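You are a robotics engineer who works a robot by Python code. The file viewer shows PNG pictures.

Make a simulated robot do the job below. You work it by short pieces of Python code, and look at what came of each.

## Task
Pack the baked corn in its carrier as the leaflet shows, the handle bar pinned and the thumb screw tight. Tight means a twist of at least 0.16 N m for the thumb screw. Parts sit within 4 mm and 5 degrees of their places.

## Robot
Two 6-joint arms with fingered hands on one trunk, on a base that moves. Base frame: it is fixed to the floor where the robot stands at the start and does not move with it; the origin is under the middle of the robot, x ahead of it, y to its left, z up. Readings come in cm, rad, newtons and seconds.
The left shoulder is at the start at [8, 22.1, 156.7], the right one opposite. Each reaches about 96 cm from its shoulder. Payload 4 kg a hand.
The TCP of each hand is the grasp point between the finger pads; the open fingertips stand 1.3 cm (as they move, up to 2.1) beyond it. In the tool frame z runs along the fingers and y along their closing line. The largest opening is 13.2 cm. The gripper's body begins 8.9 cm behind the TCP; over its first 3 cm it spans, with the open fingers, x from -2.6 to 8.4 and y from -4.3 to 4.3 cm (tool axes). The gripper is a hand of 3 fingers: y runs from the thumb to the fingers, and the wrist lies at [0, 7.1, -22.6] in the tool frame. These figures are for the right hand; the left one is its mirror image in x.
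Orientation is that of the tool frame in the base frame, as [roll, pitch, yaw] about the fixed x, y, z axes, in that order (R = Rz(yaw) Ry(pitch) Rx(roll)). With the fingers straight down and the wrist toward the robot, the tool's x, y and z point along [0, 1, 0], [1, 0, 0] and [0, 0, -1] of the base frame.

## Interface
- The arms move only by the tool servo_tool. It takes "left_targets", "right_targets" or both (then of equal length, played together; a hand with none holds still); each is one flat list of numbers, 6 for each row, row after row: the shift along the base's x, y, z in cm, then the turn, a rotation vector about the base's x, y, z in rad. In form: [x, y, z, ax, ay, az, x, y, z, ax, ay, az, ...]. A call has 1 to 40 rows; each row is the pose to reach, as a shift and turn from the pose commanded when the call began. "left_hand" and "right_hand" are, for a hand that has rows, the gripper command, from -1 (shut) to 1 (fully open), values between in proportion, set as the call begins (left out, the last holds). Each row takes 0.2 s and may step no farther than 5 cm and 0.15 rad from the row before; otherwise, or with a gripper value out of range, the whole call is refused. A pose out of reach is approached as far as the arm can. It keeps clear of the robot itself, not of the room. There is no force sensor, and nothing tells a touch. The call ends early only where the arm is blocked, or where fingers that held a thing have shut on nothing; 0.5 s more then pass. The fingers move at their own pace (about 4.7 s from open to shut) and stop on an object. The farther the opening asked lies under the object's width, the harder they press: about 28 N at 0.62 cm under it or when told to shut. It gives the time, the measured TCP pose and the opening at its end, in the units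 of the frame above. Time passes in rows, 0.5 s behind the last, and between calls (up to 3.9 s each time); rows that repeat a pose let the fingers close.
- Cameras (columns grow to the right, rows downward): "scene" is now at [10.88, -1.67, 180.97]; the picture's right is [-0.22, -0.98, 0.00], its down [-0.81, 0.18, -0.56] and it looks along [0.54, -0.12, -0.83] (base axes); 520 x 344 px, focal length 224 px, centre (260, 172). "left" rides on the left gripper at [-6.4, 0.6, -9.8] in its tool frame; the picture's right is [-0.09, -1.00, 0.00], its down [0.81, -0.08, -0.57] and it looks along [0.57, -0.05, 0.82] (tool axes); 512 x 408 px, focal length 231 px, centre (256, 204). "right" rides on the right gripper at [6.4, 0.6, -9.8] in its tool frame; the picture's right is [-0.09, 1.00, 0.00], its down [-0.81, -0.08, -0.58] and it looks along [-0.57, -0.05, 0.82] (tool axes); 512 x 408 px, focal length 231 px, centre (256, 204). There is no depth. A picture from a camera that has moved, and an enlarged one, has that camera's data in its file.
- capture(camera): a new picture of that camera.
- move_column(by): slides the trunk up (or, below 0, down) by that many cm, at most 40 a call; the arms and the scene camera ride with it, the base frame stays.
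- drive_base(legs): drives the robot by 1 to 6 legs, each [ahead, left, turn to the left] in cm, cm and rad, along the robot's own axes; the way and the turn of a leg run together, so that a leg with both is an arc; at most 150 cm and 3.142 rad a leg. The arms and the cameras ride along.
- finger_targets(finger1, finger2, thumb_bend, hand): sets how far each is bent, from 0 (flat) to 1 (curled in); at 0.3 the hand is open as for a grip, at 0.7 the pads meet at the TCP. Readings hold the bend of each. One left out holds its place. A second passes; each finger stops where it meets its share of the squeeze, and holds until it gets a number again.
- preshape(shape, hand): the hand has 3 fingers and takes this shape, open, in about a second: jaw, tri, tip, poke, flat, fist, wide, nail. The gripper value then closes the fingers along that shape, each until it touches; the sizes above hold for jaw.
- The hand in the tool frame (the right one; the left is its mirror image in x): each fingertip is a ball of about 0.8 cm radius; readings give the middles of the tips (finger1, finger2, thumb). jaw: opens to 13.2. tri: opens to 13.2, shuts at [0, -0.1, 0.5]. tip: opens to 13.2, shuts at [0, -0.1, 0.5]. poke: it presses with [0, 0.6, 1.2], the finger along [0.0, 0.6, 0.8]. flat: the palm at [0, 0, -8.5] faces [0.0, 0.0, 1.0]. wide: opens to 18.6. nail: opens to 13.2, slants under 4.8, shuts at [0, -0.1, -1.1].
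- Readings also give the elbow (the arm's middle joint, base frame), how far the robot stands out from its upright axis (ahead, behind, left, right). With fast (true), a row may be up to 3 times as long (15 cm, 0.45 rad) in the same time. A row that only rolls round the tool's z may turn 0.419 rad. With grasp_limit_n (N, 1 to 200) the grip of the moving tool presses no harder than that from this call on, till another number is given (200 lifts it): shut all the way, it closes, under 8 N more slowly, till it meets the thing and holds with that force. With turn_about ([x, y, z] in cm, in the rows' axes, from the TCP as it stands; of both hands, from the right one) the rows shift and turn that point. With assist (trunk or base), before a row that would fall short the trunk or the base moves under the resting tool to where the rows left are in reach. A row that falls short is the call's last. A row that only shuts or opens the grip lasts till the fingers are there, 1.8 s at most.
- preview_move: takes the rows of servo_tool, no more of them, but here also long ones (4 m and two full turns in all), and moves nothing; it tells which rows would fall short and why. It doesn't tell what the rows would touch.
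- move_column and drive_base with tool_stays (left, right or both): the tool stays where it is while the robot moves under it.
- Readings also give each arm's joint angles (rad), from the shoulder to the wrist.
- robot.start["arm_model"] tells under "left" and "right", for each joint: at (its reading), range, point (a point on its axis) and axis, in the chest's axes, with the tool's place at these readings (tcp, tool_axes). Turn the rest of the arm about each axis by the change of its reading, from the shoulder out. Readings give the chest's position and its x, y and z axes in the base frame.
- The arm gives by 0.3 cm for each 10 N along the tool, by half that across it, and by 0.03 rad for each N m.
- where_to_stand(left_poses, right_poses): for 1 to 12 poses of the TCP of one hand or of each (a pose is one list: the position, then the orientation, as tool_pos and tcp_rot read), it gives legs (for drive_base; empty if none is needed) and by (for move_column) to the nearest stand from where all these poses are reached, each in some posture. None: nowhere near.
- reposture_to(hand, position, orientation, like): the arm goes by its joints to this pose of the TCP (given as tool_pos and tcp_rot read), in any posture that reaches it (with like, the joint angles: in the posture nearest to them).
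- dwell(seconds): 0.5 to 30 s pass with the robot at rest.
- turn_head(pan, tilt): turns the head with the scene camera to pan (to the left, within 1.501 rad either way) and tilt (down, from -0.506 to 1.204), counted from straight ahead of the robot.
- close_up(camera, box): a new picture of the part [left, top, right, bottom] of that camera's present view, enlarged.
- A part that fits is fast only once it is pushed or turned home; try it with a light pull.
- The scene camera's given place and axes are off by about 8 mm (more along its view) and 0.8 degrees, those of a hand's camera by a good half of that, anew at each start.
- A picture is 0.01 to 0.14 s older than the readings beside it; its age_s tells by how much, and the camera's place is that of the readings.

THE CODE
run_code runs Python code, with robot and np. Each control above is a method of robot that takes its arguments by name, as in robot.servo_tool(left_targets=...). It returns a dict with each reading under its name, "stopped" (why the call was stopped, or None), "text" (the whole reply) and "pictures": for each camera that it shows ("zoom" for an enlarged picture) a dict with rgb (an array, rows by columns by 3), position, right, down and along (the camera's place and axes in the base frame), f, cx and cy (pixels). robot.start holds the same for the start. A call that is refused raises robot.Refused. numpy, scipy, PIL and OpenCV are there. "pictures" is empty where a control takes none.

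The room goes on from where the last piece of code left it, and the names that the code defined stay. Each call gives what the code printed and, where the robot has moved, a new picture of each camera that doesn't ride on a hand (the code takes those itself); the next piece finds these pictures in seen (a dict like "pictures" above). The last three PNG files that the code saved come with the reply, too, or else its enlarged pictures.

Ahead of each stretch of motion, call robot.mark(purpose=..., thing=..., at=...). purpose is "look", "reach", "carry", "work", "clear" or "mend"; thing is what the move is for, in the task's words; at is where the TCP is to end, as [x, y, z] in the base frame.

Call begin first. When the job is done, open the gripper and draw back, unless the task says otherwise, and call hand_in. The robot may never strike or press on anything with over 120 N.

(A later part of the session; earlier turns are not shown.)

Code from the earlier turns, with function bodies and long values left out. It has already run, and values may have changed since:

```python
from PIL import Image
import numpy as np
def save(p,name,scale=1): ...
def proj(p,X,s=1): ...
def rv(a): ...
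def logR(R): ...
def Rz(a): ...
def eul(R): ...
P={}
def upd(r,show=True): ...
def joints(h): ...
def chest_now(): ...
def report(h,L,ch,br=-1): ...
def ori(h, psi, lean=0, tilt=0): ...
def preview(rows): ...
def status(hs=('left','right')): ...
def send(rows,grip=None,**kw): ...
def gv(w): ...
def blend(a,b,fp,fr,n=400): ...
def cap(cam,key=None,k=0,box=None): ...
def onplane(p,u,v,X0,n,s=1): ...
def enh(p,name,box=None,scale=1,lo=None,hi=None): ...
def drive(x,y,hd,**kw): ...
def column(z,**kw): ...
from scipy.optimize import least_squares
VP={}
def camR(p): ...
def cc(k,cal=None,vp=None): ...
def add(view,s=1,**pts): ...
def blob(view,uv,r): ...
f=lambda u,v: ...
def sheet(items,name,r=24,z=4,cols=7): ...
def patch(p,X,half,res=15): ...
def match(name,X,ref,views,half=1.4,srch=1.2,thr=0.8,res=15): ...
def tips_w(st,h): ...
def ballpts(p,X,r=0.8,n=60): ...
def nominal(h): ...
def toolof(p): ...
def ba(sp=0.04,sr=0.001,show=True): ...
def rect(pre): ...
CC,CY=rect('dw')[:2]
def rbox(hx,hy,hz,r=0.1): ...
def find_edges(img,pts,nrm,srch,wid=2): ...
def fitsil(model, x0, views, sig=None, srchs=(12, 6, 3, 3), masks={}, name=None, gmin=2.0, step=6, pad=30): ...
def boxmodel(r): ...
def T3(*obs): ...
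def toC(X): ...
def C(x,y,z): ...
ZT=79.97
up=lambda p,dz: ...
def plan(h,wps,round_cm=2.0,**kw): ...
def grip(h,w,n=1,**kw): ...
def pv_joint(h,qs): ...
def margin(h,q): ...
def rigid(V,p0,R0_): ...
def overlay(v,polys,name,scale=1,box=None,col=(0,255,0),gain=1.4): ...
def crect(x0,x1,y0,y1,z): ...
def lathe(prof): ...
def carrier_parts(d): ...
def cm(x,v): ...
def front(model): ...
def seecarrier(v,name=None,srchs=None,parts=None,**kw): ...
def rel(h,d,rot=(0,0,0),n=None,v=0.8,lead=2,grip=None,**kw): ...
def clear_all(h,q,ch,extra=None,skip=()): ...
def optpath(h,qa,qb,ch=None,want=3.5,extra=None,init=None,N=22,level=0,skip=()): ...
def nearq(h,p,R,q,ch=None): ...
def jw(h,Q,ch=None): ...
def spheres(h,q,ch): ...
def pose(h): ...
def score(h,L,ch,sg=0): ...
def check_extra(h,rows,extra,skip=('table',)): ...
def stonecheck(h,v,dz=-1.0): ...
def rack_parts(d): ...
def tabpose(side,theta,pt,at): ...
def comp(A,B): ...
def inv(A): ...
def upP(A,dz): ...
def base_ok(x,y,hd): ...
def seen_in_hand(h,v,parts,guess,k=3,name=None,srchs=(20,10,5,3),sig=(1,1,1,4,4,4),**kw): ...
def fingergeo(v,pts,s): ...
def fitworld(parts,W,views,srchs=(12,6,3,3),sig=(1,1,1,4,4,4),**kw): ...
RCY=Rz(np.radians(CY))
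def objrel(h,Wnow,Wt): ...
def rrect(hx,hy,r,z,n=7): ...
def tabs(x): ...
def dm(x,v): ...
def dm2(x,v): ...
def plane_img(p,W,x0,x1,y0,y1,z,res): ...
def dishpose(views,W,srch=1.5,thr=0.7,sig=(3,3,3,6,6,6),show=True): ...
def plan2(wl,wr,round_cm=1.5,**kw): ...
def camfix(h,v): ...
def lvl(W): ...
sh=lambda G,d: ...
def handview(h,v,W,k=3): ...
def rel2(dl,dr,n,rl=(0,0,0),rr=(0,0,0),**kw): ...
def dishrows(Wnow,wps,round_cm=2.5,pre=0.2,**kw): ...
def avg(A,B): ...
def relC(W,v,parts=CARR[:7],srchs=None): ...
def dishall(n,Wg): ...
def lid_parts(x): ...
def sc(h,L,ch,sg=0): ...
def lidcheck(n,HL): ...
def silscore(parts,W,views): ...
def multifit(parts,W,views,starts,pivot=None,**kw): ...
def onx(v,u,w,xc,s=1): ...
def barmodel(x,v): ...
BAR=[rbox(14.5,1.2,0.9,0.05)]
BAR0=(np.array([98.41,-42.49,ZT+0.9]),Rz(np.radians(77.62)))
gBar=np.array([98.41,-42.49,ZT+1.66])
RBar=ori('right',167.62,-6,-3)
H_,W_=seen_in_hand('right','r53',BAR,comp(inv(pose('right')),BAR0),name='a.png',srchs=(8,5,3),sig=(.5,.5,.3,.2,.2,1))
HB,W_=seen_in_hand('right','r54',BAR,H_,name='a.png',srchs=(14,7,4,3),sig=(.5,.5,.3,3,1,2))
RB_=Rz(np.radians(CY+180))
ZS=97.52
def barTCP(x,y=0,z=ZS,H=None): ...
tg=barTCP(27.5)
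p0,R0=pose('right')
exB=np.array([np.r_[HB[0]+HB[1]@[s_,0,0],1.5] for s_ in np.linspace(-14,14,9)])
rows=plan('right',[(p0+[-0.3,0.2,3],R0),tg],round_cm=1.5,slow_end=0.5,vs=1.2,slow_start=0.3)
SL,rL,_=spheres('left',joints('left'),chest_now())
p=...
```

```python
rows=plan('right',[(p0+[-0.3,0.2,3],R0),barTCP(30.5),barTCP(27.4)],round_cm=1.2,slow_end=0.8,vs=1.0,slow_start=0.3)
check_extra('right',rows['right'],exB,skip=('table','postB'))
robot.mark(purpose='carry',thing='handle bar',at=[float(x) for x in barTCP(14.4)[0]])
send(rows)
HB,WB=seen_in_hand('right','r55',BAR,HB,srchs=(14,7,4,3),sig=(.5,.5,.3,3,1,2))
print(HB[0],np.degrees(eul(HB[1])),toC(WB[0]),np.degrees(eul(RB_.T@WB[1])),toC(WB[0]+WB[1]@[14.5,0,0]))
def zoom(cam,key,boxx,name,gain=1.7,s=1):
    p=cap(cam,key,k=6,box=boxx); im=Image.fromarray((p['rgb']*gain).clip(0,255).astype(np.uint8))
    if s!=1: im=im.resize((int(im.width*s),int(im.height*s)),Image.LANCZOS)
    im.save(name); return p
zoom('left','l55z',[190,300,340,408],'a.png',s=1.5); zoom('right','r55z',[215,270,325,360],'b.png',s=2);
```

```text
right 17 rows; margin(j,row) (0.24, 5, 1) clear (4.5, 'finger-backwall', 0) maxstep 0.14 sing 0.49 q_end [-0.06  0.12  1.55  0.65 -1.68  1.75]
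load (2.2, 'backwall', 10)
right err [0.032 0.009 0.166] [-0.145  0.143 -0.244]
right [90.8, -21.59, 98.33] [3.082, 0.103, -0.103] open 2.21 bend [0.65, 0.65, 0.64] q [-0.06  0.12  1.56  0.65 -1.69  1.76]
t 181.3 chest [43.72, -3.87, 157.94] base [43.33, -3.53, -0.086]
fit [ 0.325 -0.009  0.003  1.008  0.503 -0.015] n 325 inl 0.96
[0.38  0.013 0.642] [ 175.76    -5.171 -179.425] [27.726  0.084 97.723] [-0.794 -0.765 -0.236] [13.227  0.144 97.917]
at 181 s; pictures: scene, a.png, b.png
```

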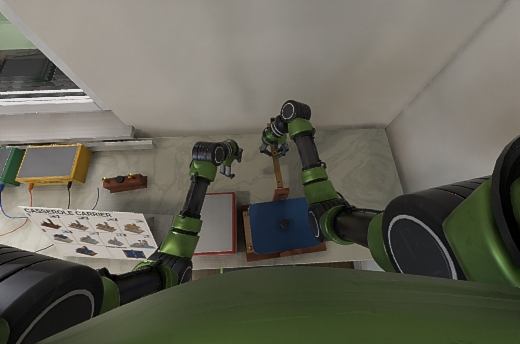

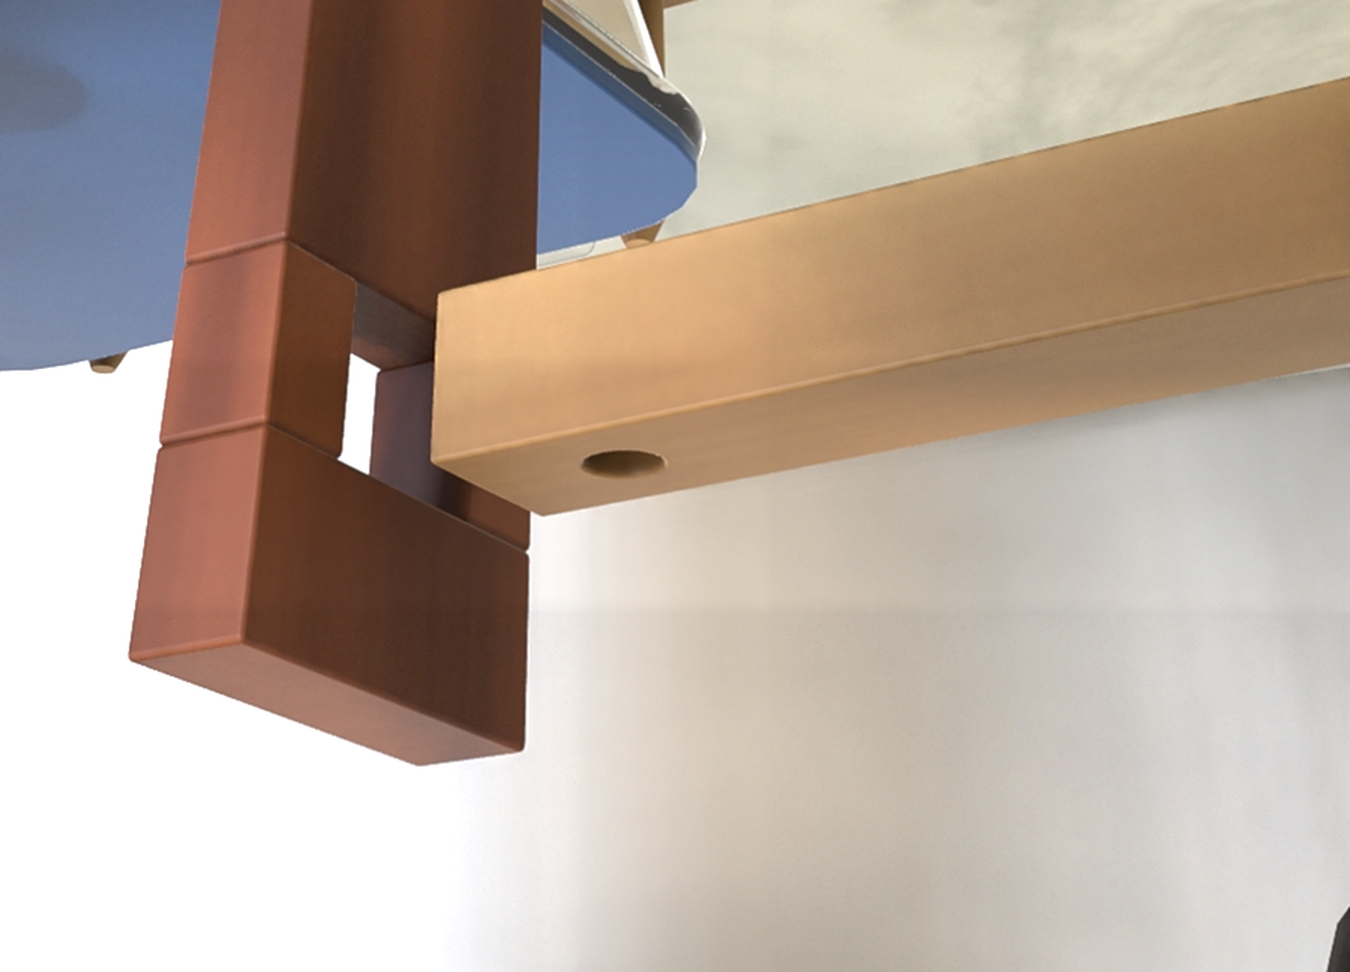

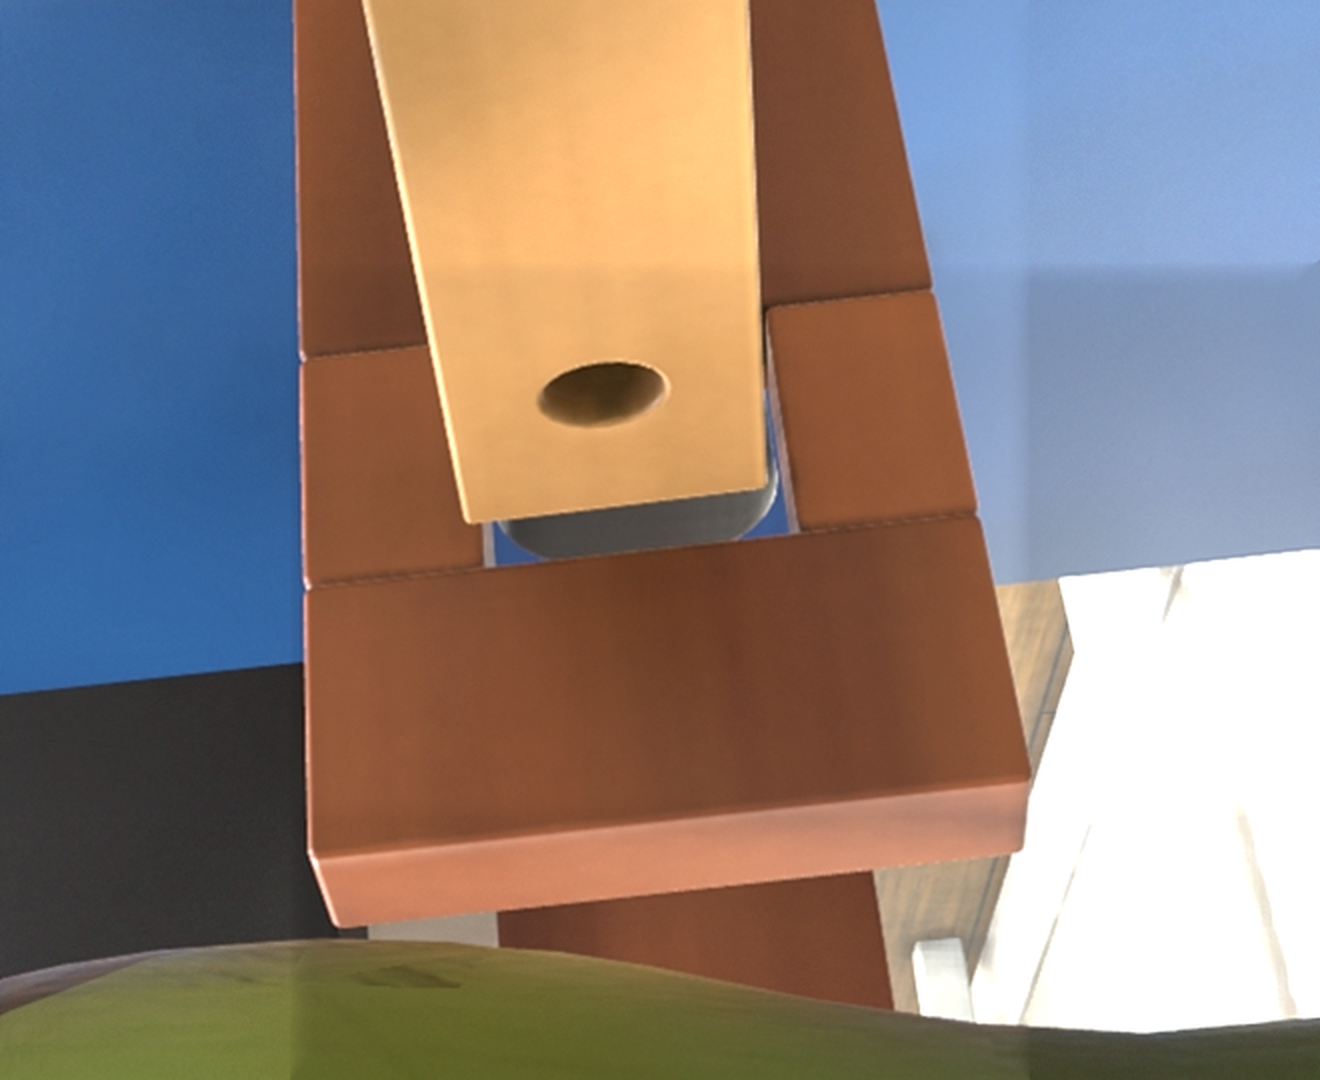

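```python
Z0,Z1,Z2,HW=96.55,98.52,100.56,2.78
def fixview(v,obs,s,sig=0.15):
    # shift the view's camera so that known carrier points fit
    VP.pop(v,None); c0=cc(v); X=np.array([C(*o[0]) for o in obs]); uv=np.array([o[1] for o in obs])/s
    f=lambda t: np.r_[(proj(c0,X-t)-uv).ravel(),t/sig]
    r=least_squares(f,np.zeros(3)); VP[v]=np.r_[r.x,0,0,0]; print(v,'shift',RCY.T@r.x,'res',np.round(r.fun[:-3],1))
fixview('l55z',[((11.86,HW,Z0),(288,238)),((11.86,HW,Z1),(268,424)),((10.27,HW,Z0),(184,266)),((10.27,HW,Z1),(159,447)),((11.86,-HW,Z1),(530,552)),((11.86,HW,Z2),(244,643)),((10.27,HW,Z2),(128,661)),((11.86,-HW,Z2),(524,751))],1.5)
fixview('r55z',[((11.86,HW,Z0),(300,360)),((11.86,-HW,Z0),(933,290)),((11.86,HW,Z1),(304,588)),((11.86,-HW,Z1),(978,514)),((11.86,HW,Z2),(309,857)),((11.86,-HW,Z2),(1031,780))],2)
for o in [(('l55z',431,462,1.5),('r55z',465,523,2)),(('l55z',541,516,1.5),('r55z',769,487,2)),(('l55z',625,463.5,1.5),('r55z',604,394,2))]:
    X,e=T3(*o); print(toC(X),e)
X=T3(('l55z',431,462,1.5),('r55z',465,523,2))[0]
for uv in [(438,293),(1340,79),(1340,275)]: print(toC(onplane(cc('l55z'),*uv,X,RCY[:,1],1.5)))
```

```text
l55z shift [0.094 0.153 0.014] res [ 0.2  0.6  0.2 -0.3 -0.3 -0.4 -1.   0.3  0.1  0.7  0.5 -1.3 -0.6  0.3  1.   0.2]
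r55z shift [0.128 0.022 0.023] res [ 0.4 -1.2 -0.9 -1.1  0.5 -0.1 -0.6 -0.2  0.5  1.7 -0.   0.5]
[13.128  1.349 98.717] [0.01 0.01]
[13.099 -1.063 98.681] [0. 0.]
[14.976  0.137 98.706] [0. 0.]
[13.091  1.349 96.932]
[24.185  1.349 96.909]
[23.7    1.349 98.693]
at 181 s; pictures: none, as the robot has not moved
```

```python
rel('right',RCY@[-0.95,-0.10,-0.27],RCY@[-0.8,0,0.2],n=2,lead=2)
zoom('left','l56z',[190,300,340,408],'a.png',s=1.5); zoom('right','r56z',[215,270,325,360],'b.png',s=2);
```

```text
moved [-0.86   0.044 -0.298] [-0.483  0.123  0.614]
right [89.9, -21.53, 98.07] [3.073, 0.105, -0.093] open 2.21 bend [0.65, 0.65, 0.64] q [-0.07  0.1   1.58  0.64 -1.69  1.76]
t 182.0 chest [43.74, -3.86, 157.93] base [43.33, -3.53, -0.086]
at 182 s; pictures: scene, a.png, b.png
```

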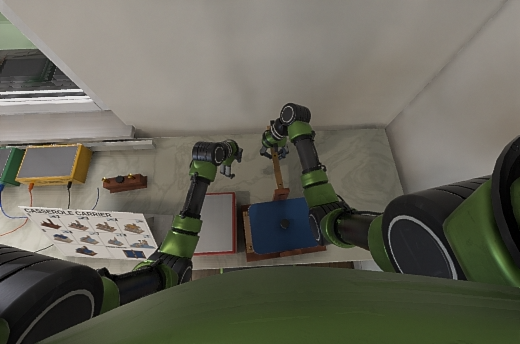

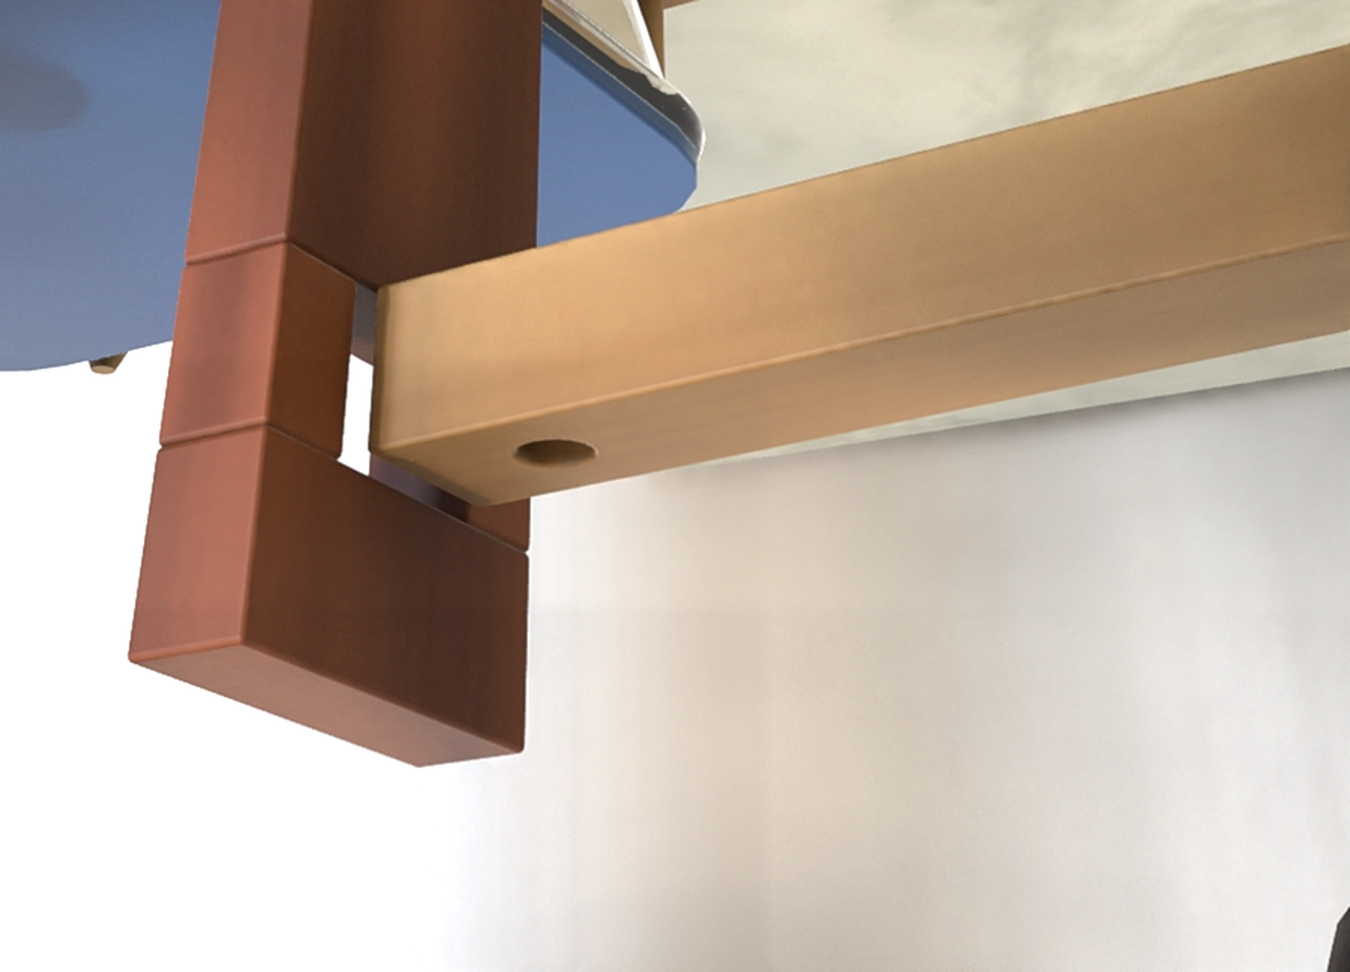

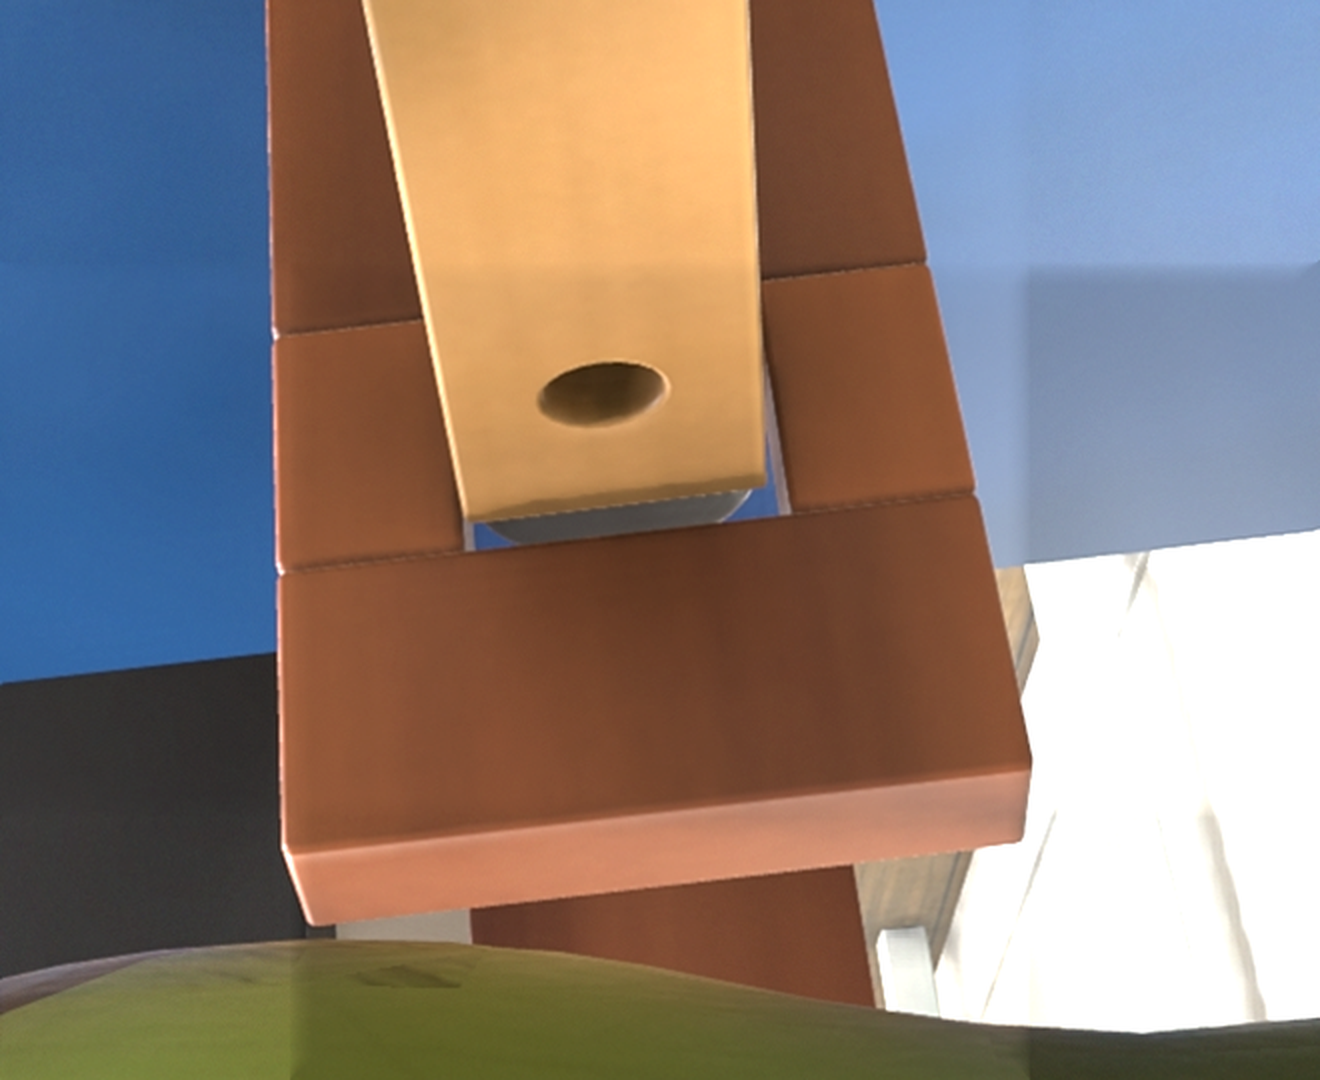

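```python
LOBS=[((11.86,HW,Z0),(288,238.5)),((11.86,HW,Z1),(268,424.5)),((10.27,HW,Z0),(184,266.5)),((10.27,HW,Z1),(159,447.5)),((11.86,-HW,Z1),(530,552.5)),((11.86,HW,Z2),(244,643.5)),((10.27,HW,Z2),(128,661.5)),((11.86,-HW,Z2),(524,752))]
fixview('l56z',LOBS,1.5)
fixview('r56z',[((11.86,HW,Z0),(272,337)),((11.86,-HW,Z0),(928,262)),((11.86,HW,Z1),(277,573)),((11.86,-HW,Z1),(976,494)),((11.86,HW,Z2),(283,851)),((11.86,-HW,Z2),(1032,767))],2)
for o in [(('l56z',370,450,1.5),('r56z',465,523,2)),(('l56z',485,507,1.5),('r56z',769,487,2)),(('l56z',556,453.5,1.5),('r56z',604,394,2))]:
    X,e=T3(*o); print(toC(X),e)
X=T3(('l56z',370,450,1.5),('r56z',465,523,2))[0]
for uv in [(377,288),(1340,47),(1340,239)]: print(toC(onplane(cc('l56z'),*uv,X,RCY[:,1],1.5)))
```

```text
l56z shift [0.104 0.181 0.081] res [ 0.3  0.5  0.3 -0.3 -0.3 -0.6 -1.   0.2 -0.   0.9  0.6 -1.2 -0.8  0.3  0.9  0.2]
r56z shift [0.002 0.136 0.094] res [ 0.7 -1.1 -1.3 -0.5  0.6 -0.4 -0.8 -0.7  0.3  1.8  0.3  0.7]
[12.181  1.259 98.441] [0.01 0.01]
[12.221 -1.151 98.447] [0.01 0.01]
[13.998  0.066 98.433] [0. 0.]
[12.104  1.259 96.663]
[24.239  1.259 96.541]
[23.753  1.259 98.332]
at 182 s; pictures: none, as the robot has not moved
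```

```python
rel('right',RCY@[-0.9,-0.05,-0.01],n=2,lead=2)
zoom('left','l57z',[190,300,340,408],'a.png',s=1.5); zoom('right','r57z',[215,270,325,360],'b.png',s=2);
```

```text
moved [-1.083  0.125 -0.024] [ 0.013  0.086 -0.063]
right [88.84, -21.4, 98.11] [3.073, 0.105, -0.093] open 2.21 bend [0.65, 0.65, 0.64] q [-0.07  0.07  1.61  0.64 -1.7   1.77]
t 182.9 chest [43.75, -3.86, 157.93] base [43.33, -3.53, -0.086]
at 183 s; pictures: scene, a.png, b.png
```

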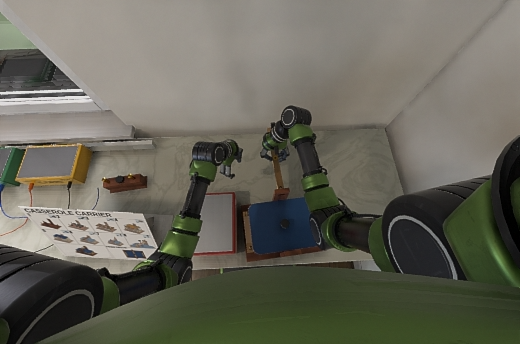

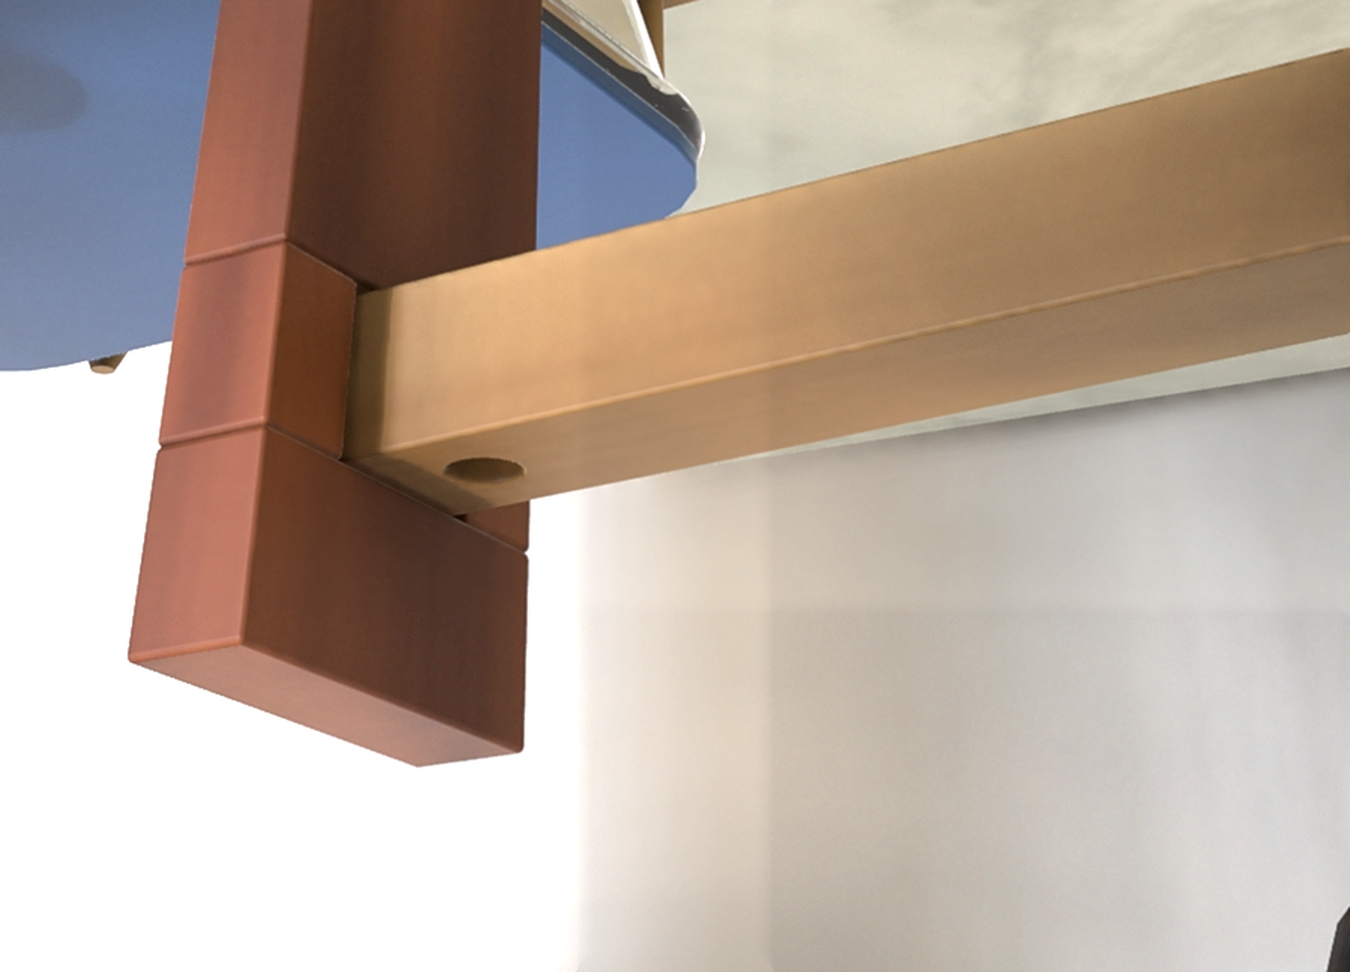

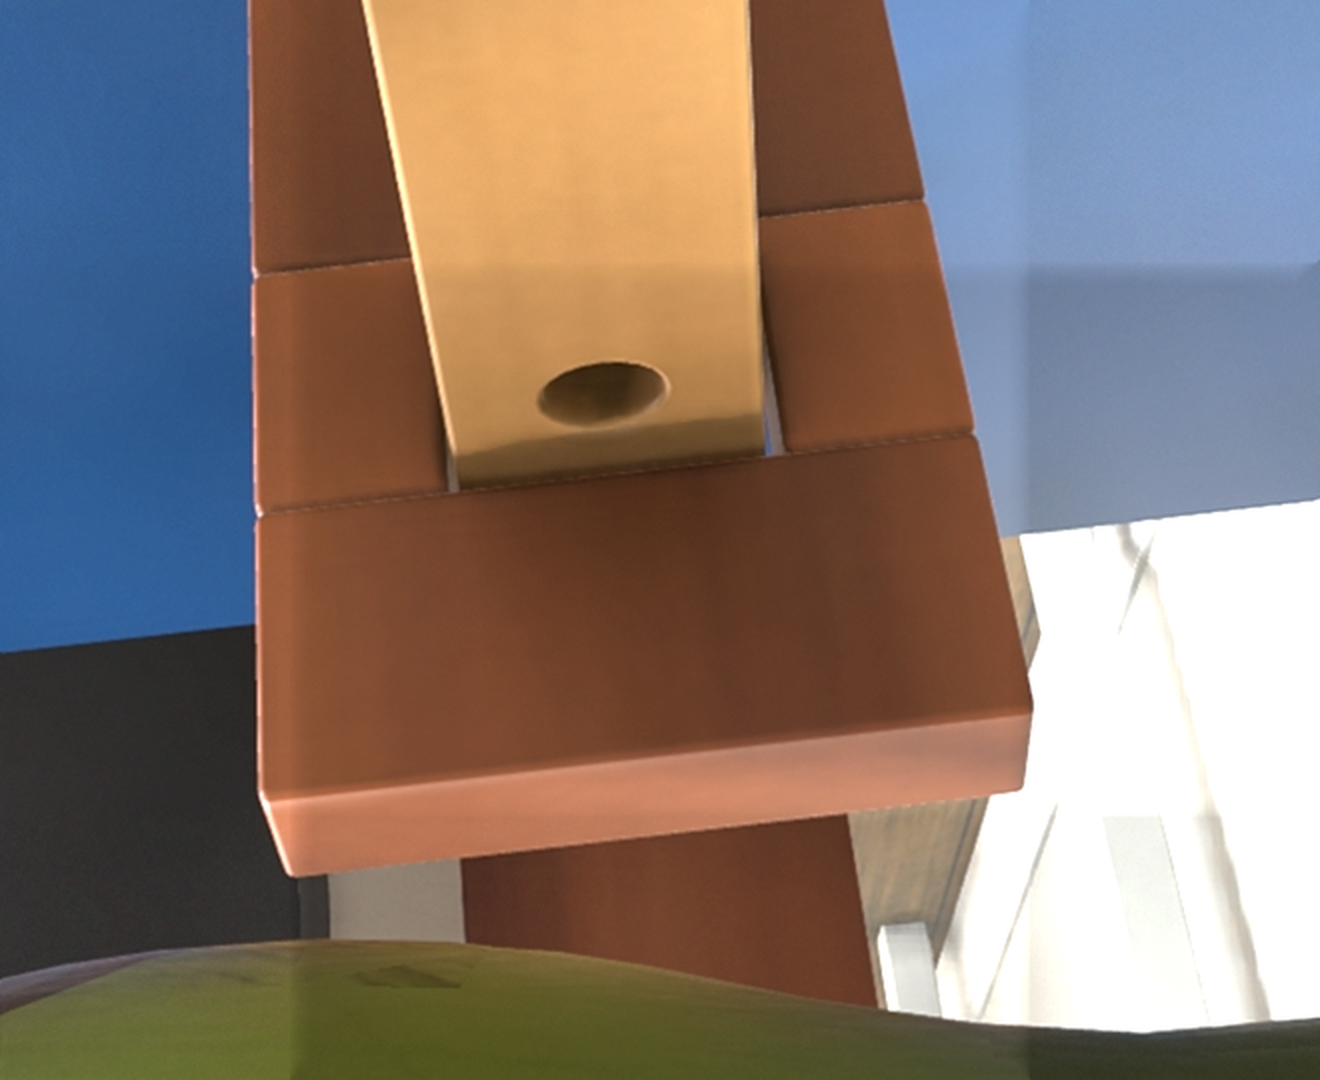

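```python
x_=toC(pose('right')[0]); print(x_)
def slide(h,d,rot=(0,0,0),v=1.4,grip=None,**kw):
    d=np.array(d,float); rot=np.radians(rot); L=np.linalg.norm(d); n=max(2,int(np.ceil(L/v))+1); w=np.ones(n); w[0]=0.6; w[-1]=0.5; s=np.cumsum(w)/w.sum()
    p0=pose(h); a={h+'_targets':[float(x) for t in s for x in np.r_[d*t,rot*t]]}
    if grip is not None: a[h+'_hand']=float(max(-1,gv(grip)))
    r=upd(robot.servo_tool(**a,**kw)); p1=pose(h); print('moved(C)',RCY.T@(p1[0]-p0[0]),RCY.T@np.degrees(logR(p1[1]@p0[1].T)),'at',toC(p1[0]),r.get('stopped')); status([h]); return r
slide('right',RCY@[14.55-x_[0],-0.04,0.02])
zoom('left','l58z',[150,300,300,408],'a.png',s=1.5); save(cap('right','r58',k=3),'b.png',1)
```

```text
[25.492  0.056 98.043]
moved(C) [-10.934  -0.159   0.096] [ 0.013 -0.14  -0.025] at [14.557 -0.103 98.139] None
right [77.93, -20.46, 98.2] [3.073, 0.104, -0.095] open 2.21 bend [0.65, 0.65, 0.63] q [-0.1  -0.22  1.91  0.64 -1.69  1.79]
t 185.2 chest [43.65, -3.95, 158.02] base [43.33, -3.53, -0.086]
at 185 s; pictures: scene, a.png, b.png
```

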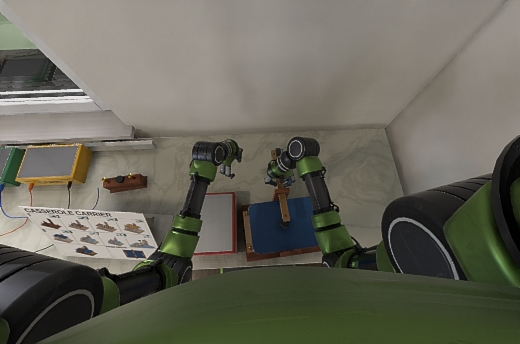

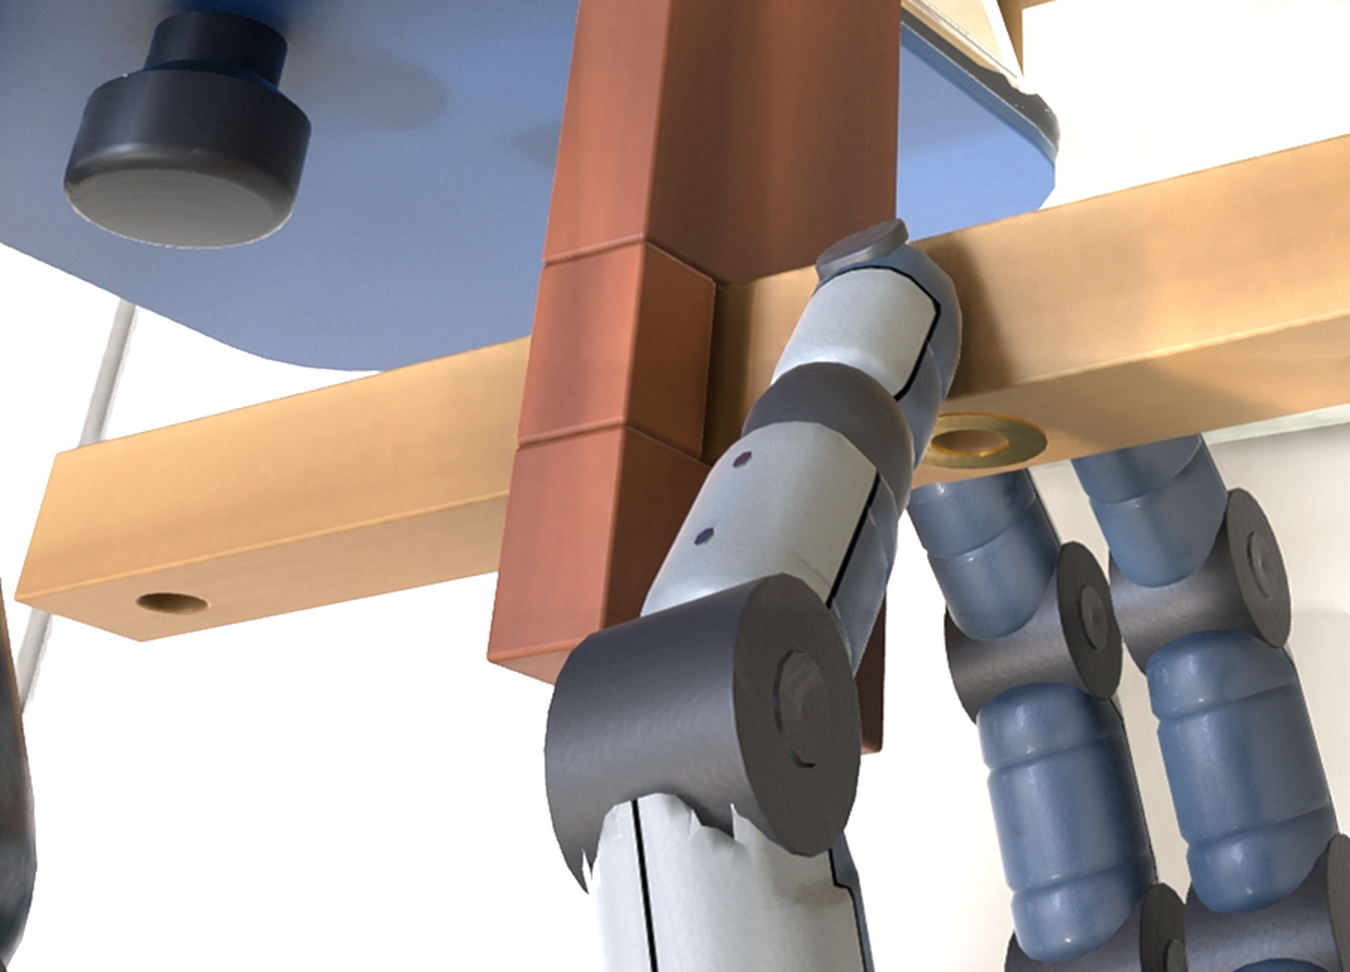

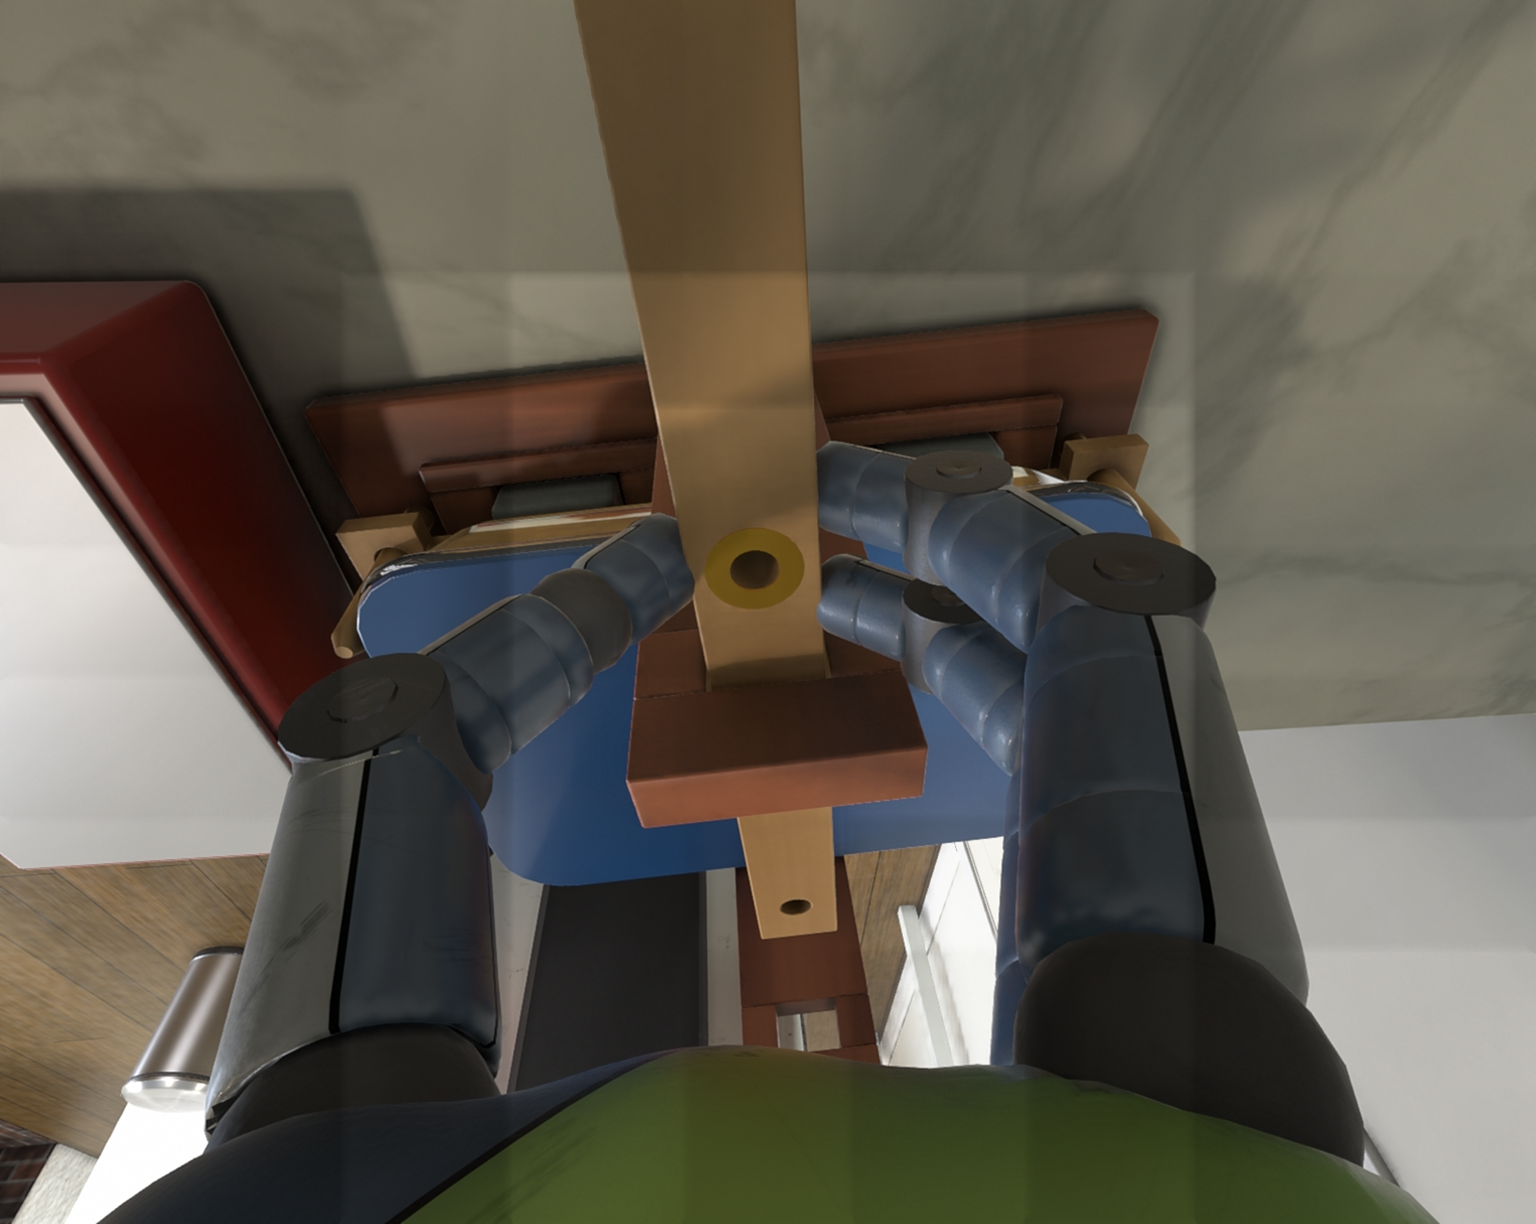

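```python
p0,R0=pose('right'); pv=C(11.86,0,Z0); dR=rv(RCY@[0,np.radians(4.5),0])
d=pv+dR@(p0-pv)-p0; print(RCY.T@d)
slide('right',d,RCY@[0,4.5,0])
robot.mark(purpose='reach',thing='handle bar',at=[float(x) for x in C(7.1,0,98.6)])
grip('right',7.3,1)
zoom('left','l59z',[140,300,290,408],'a.png',s=1.5); save(cap('right','r59',k=3),'b.png',1)
```

```text
[ 0.116  0.    -0.217]
moved(C) [ 0.152  0.055 -0.338] [-0.121  4.732 -0.181] at [14.71  -0.048 97.801] None
right [78.05, -20.34, 97.82] [3.072, 0.185, -0.098] open 2.21 bend [0.65, 0.65, 0.63] q [-0.09 -0.16  1.85  0.66 -1.75  1.84]
t 186.1 chest [43.7, -3.95, 158.02] base [43.33, -3.53, -0.086]
right [78.02, -20.32, 97.83] [3.074, 0.189, -0.097] open 7.1 bend [0.48, 0.48, 0.48] q [-0.09 -0.16  1.85  0.66 -1.75  1.84]
t 187.6 chest [43.69, -3.95, 158.02] base [43.33, -3.53, -0.086]
[[1.23, 4.4, 0.48], [-1.16, 4.37, 0.39], [0.01, -4.47, 0.39]]
at 188 s; pictures: scene, a.png, b.png
```

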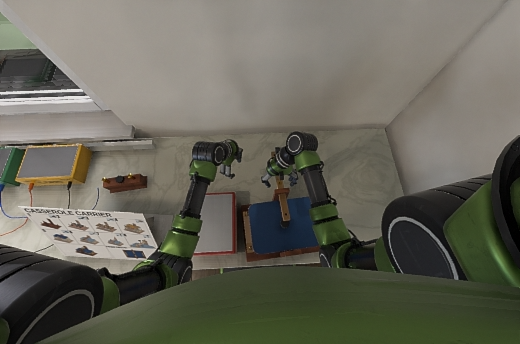

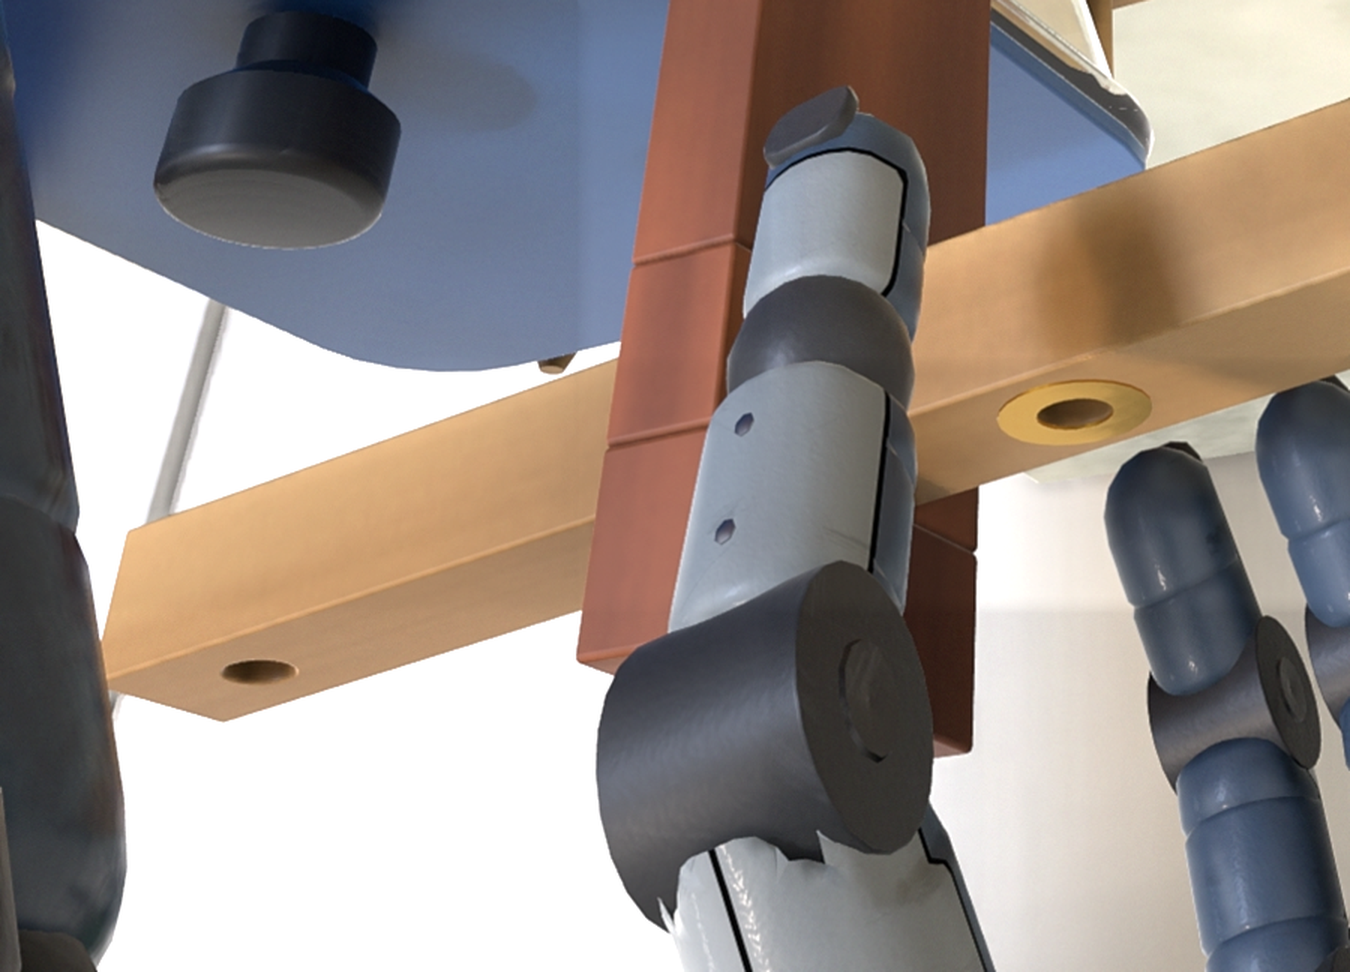

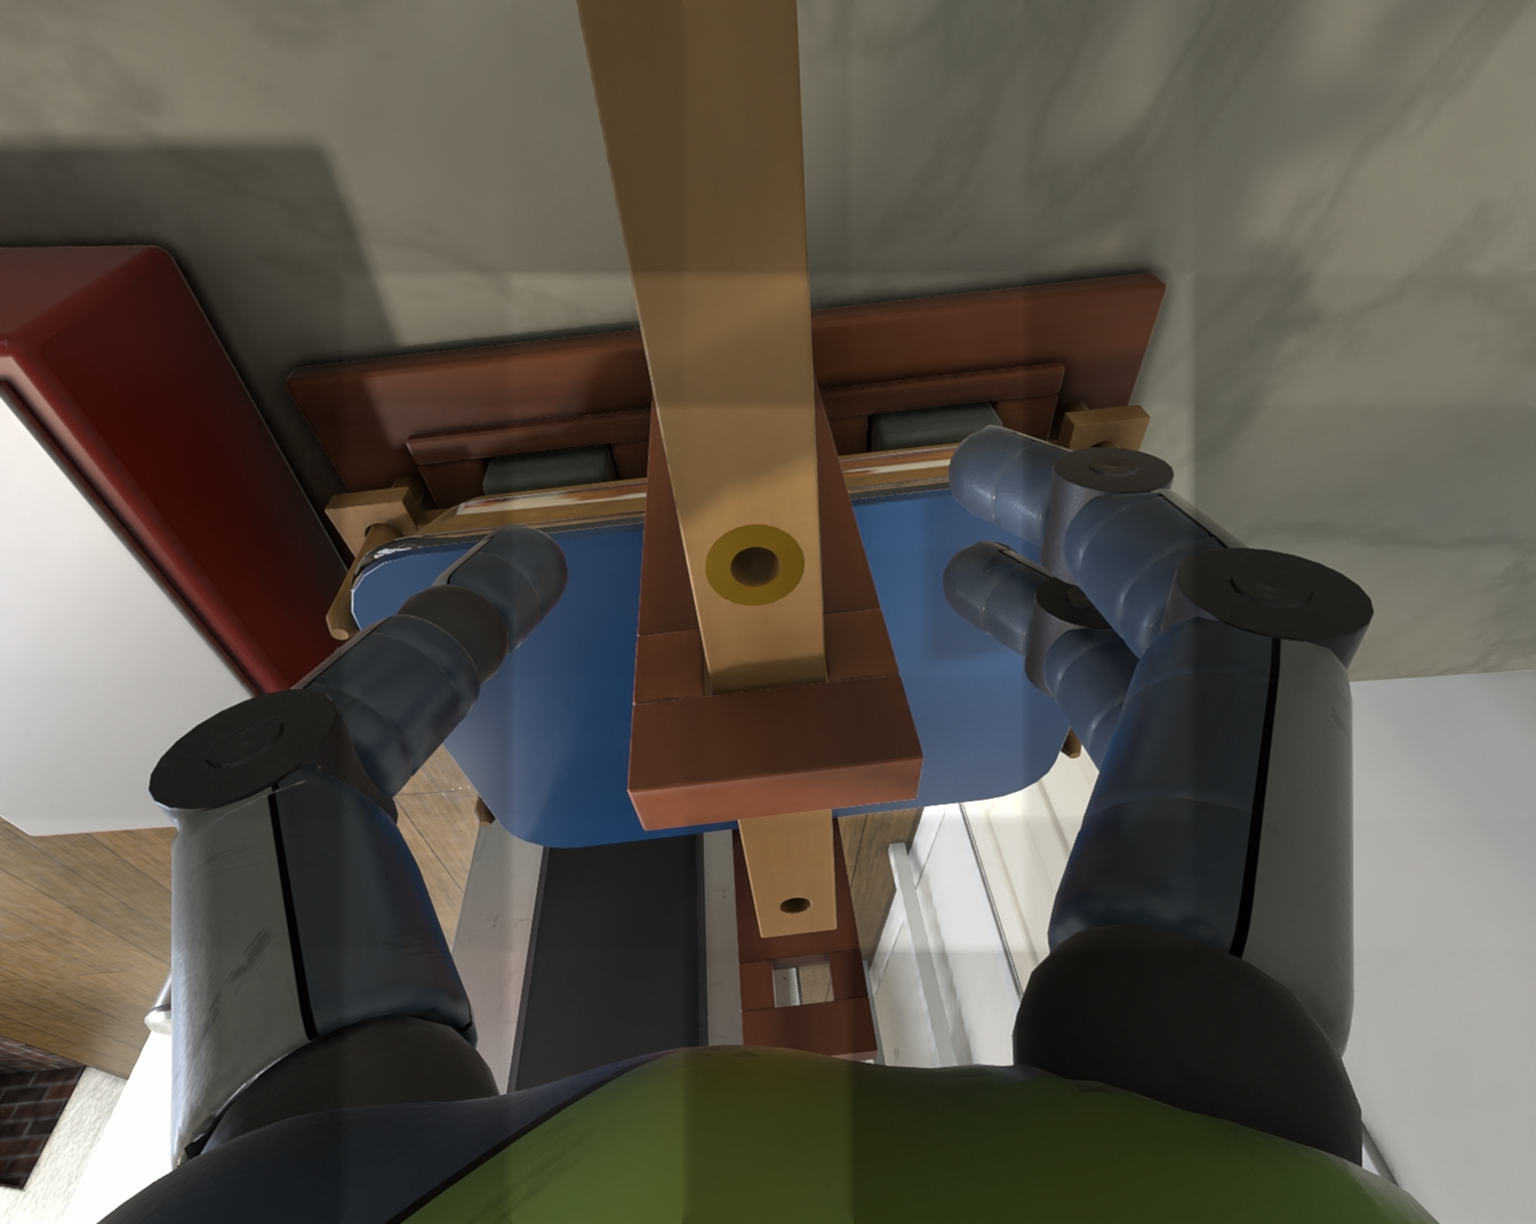

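```python
Hh,WB=seen_in_hand('right','r59',BAR,HB,srchs=(10,5,3),sig=(.5,.5,.3,3,1,2))
WB=relC(WB,'r59'); print(toC(WB[0]),np.degrees(eul(RB_.T@WB[1])))
Rg=ori('right',CY-90,-8,-3.5); pg=C(7.1,-0.02,98.47)
report('right',[('g',pg,Rg),('end',C(-7.75,0,98.05),ori('right',CY-90,-2.3,-3.5))],chest_now())
p0,R0=pose('right')
slide('right',pg-p0,np.degrees(logR(Rg@R0.T)),v=2.2)
zoom('left','l60z',[140,300,290,408],'a.png',s=1.5); save(cap('right','r60',k=3),'b.png',1)
```

```text
fit [ 0.13  -0.002 -0.07  -0.186  0.13   0.106] n 285 inl 0.96
fit [ 0.099 -0.103 -0.172 -0.121 -0.334  0.154] n 516 inl 0.76
    r59 in carrier [15.099 -0.064 97.098] [  -0.114   -6.069 -179.909]
[15.099 -0.064 97.098] [-0.114 -6.069  0.091]
  right g (array([-0.13, -0.39,  2.05,  0.65, -1.66,  1.83]), np.float64(0.3), (1.6, 'tip-postB'))
  right end (array([-0.49, -0.86,  2.25,  0.62, -1.16,  1.9 ]), np.float64(0.3), (1.2, 'tip-postF'))
moved(C) [-7.568  0.005  0.794] [ 0.388 -3.148 -0.515] at [ 7.107 -0.024 98.603] None
right [70.55, -19.56, 98.64] [3.08, 0.135, -0.105] open 7.1 bend [0.48, 0.48, 0.48] q [-0.13 -0.4   2.06  0.65 -1.66  1.82]
t 189.0 chest [43.61, -3.98, 158.09] base [43.33, -3.53, -0.086]
at 189 s; pictures: scene, a.png, b.png
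```

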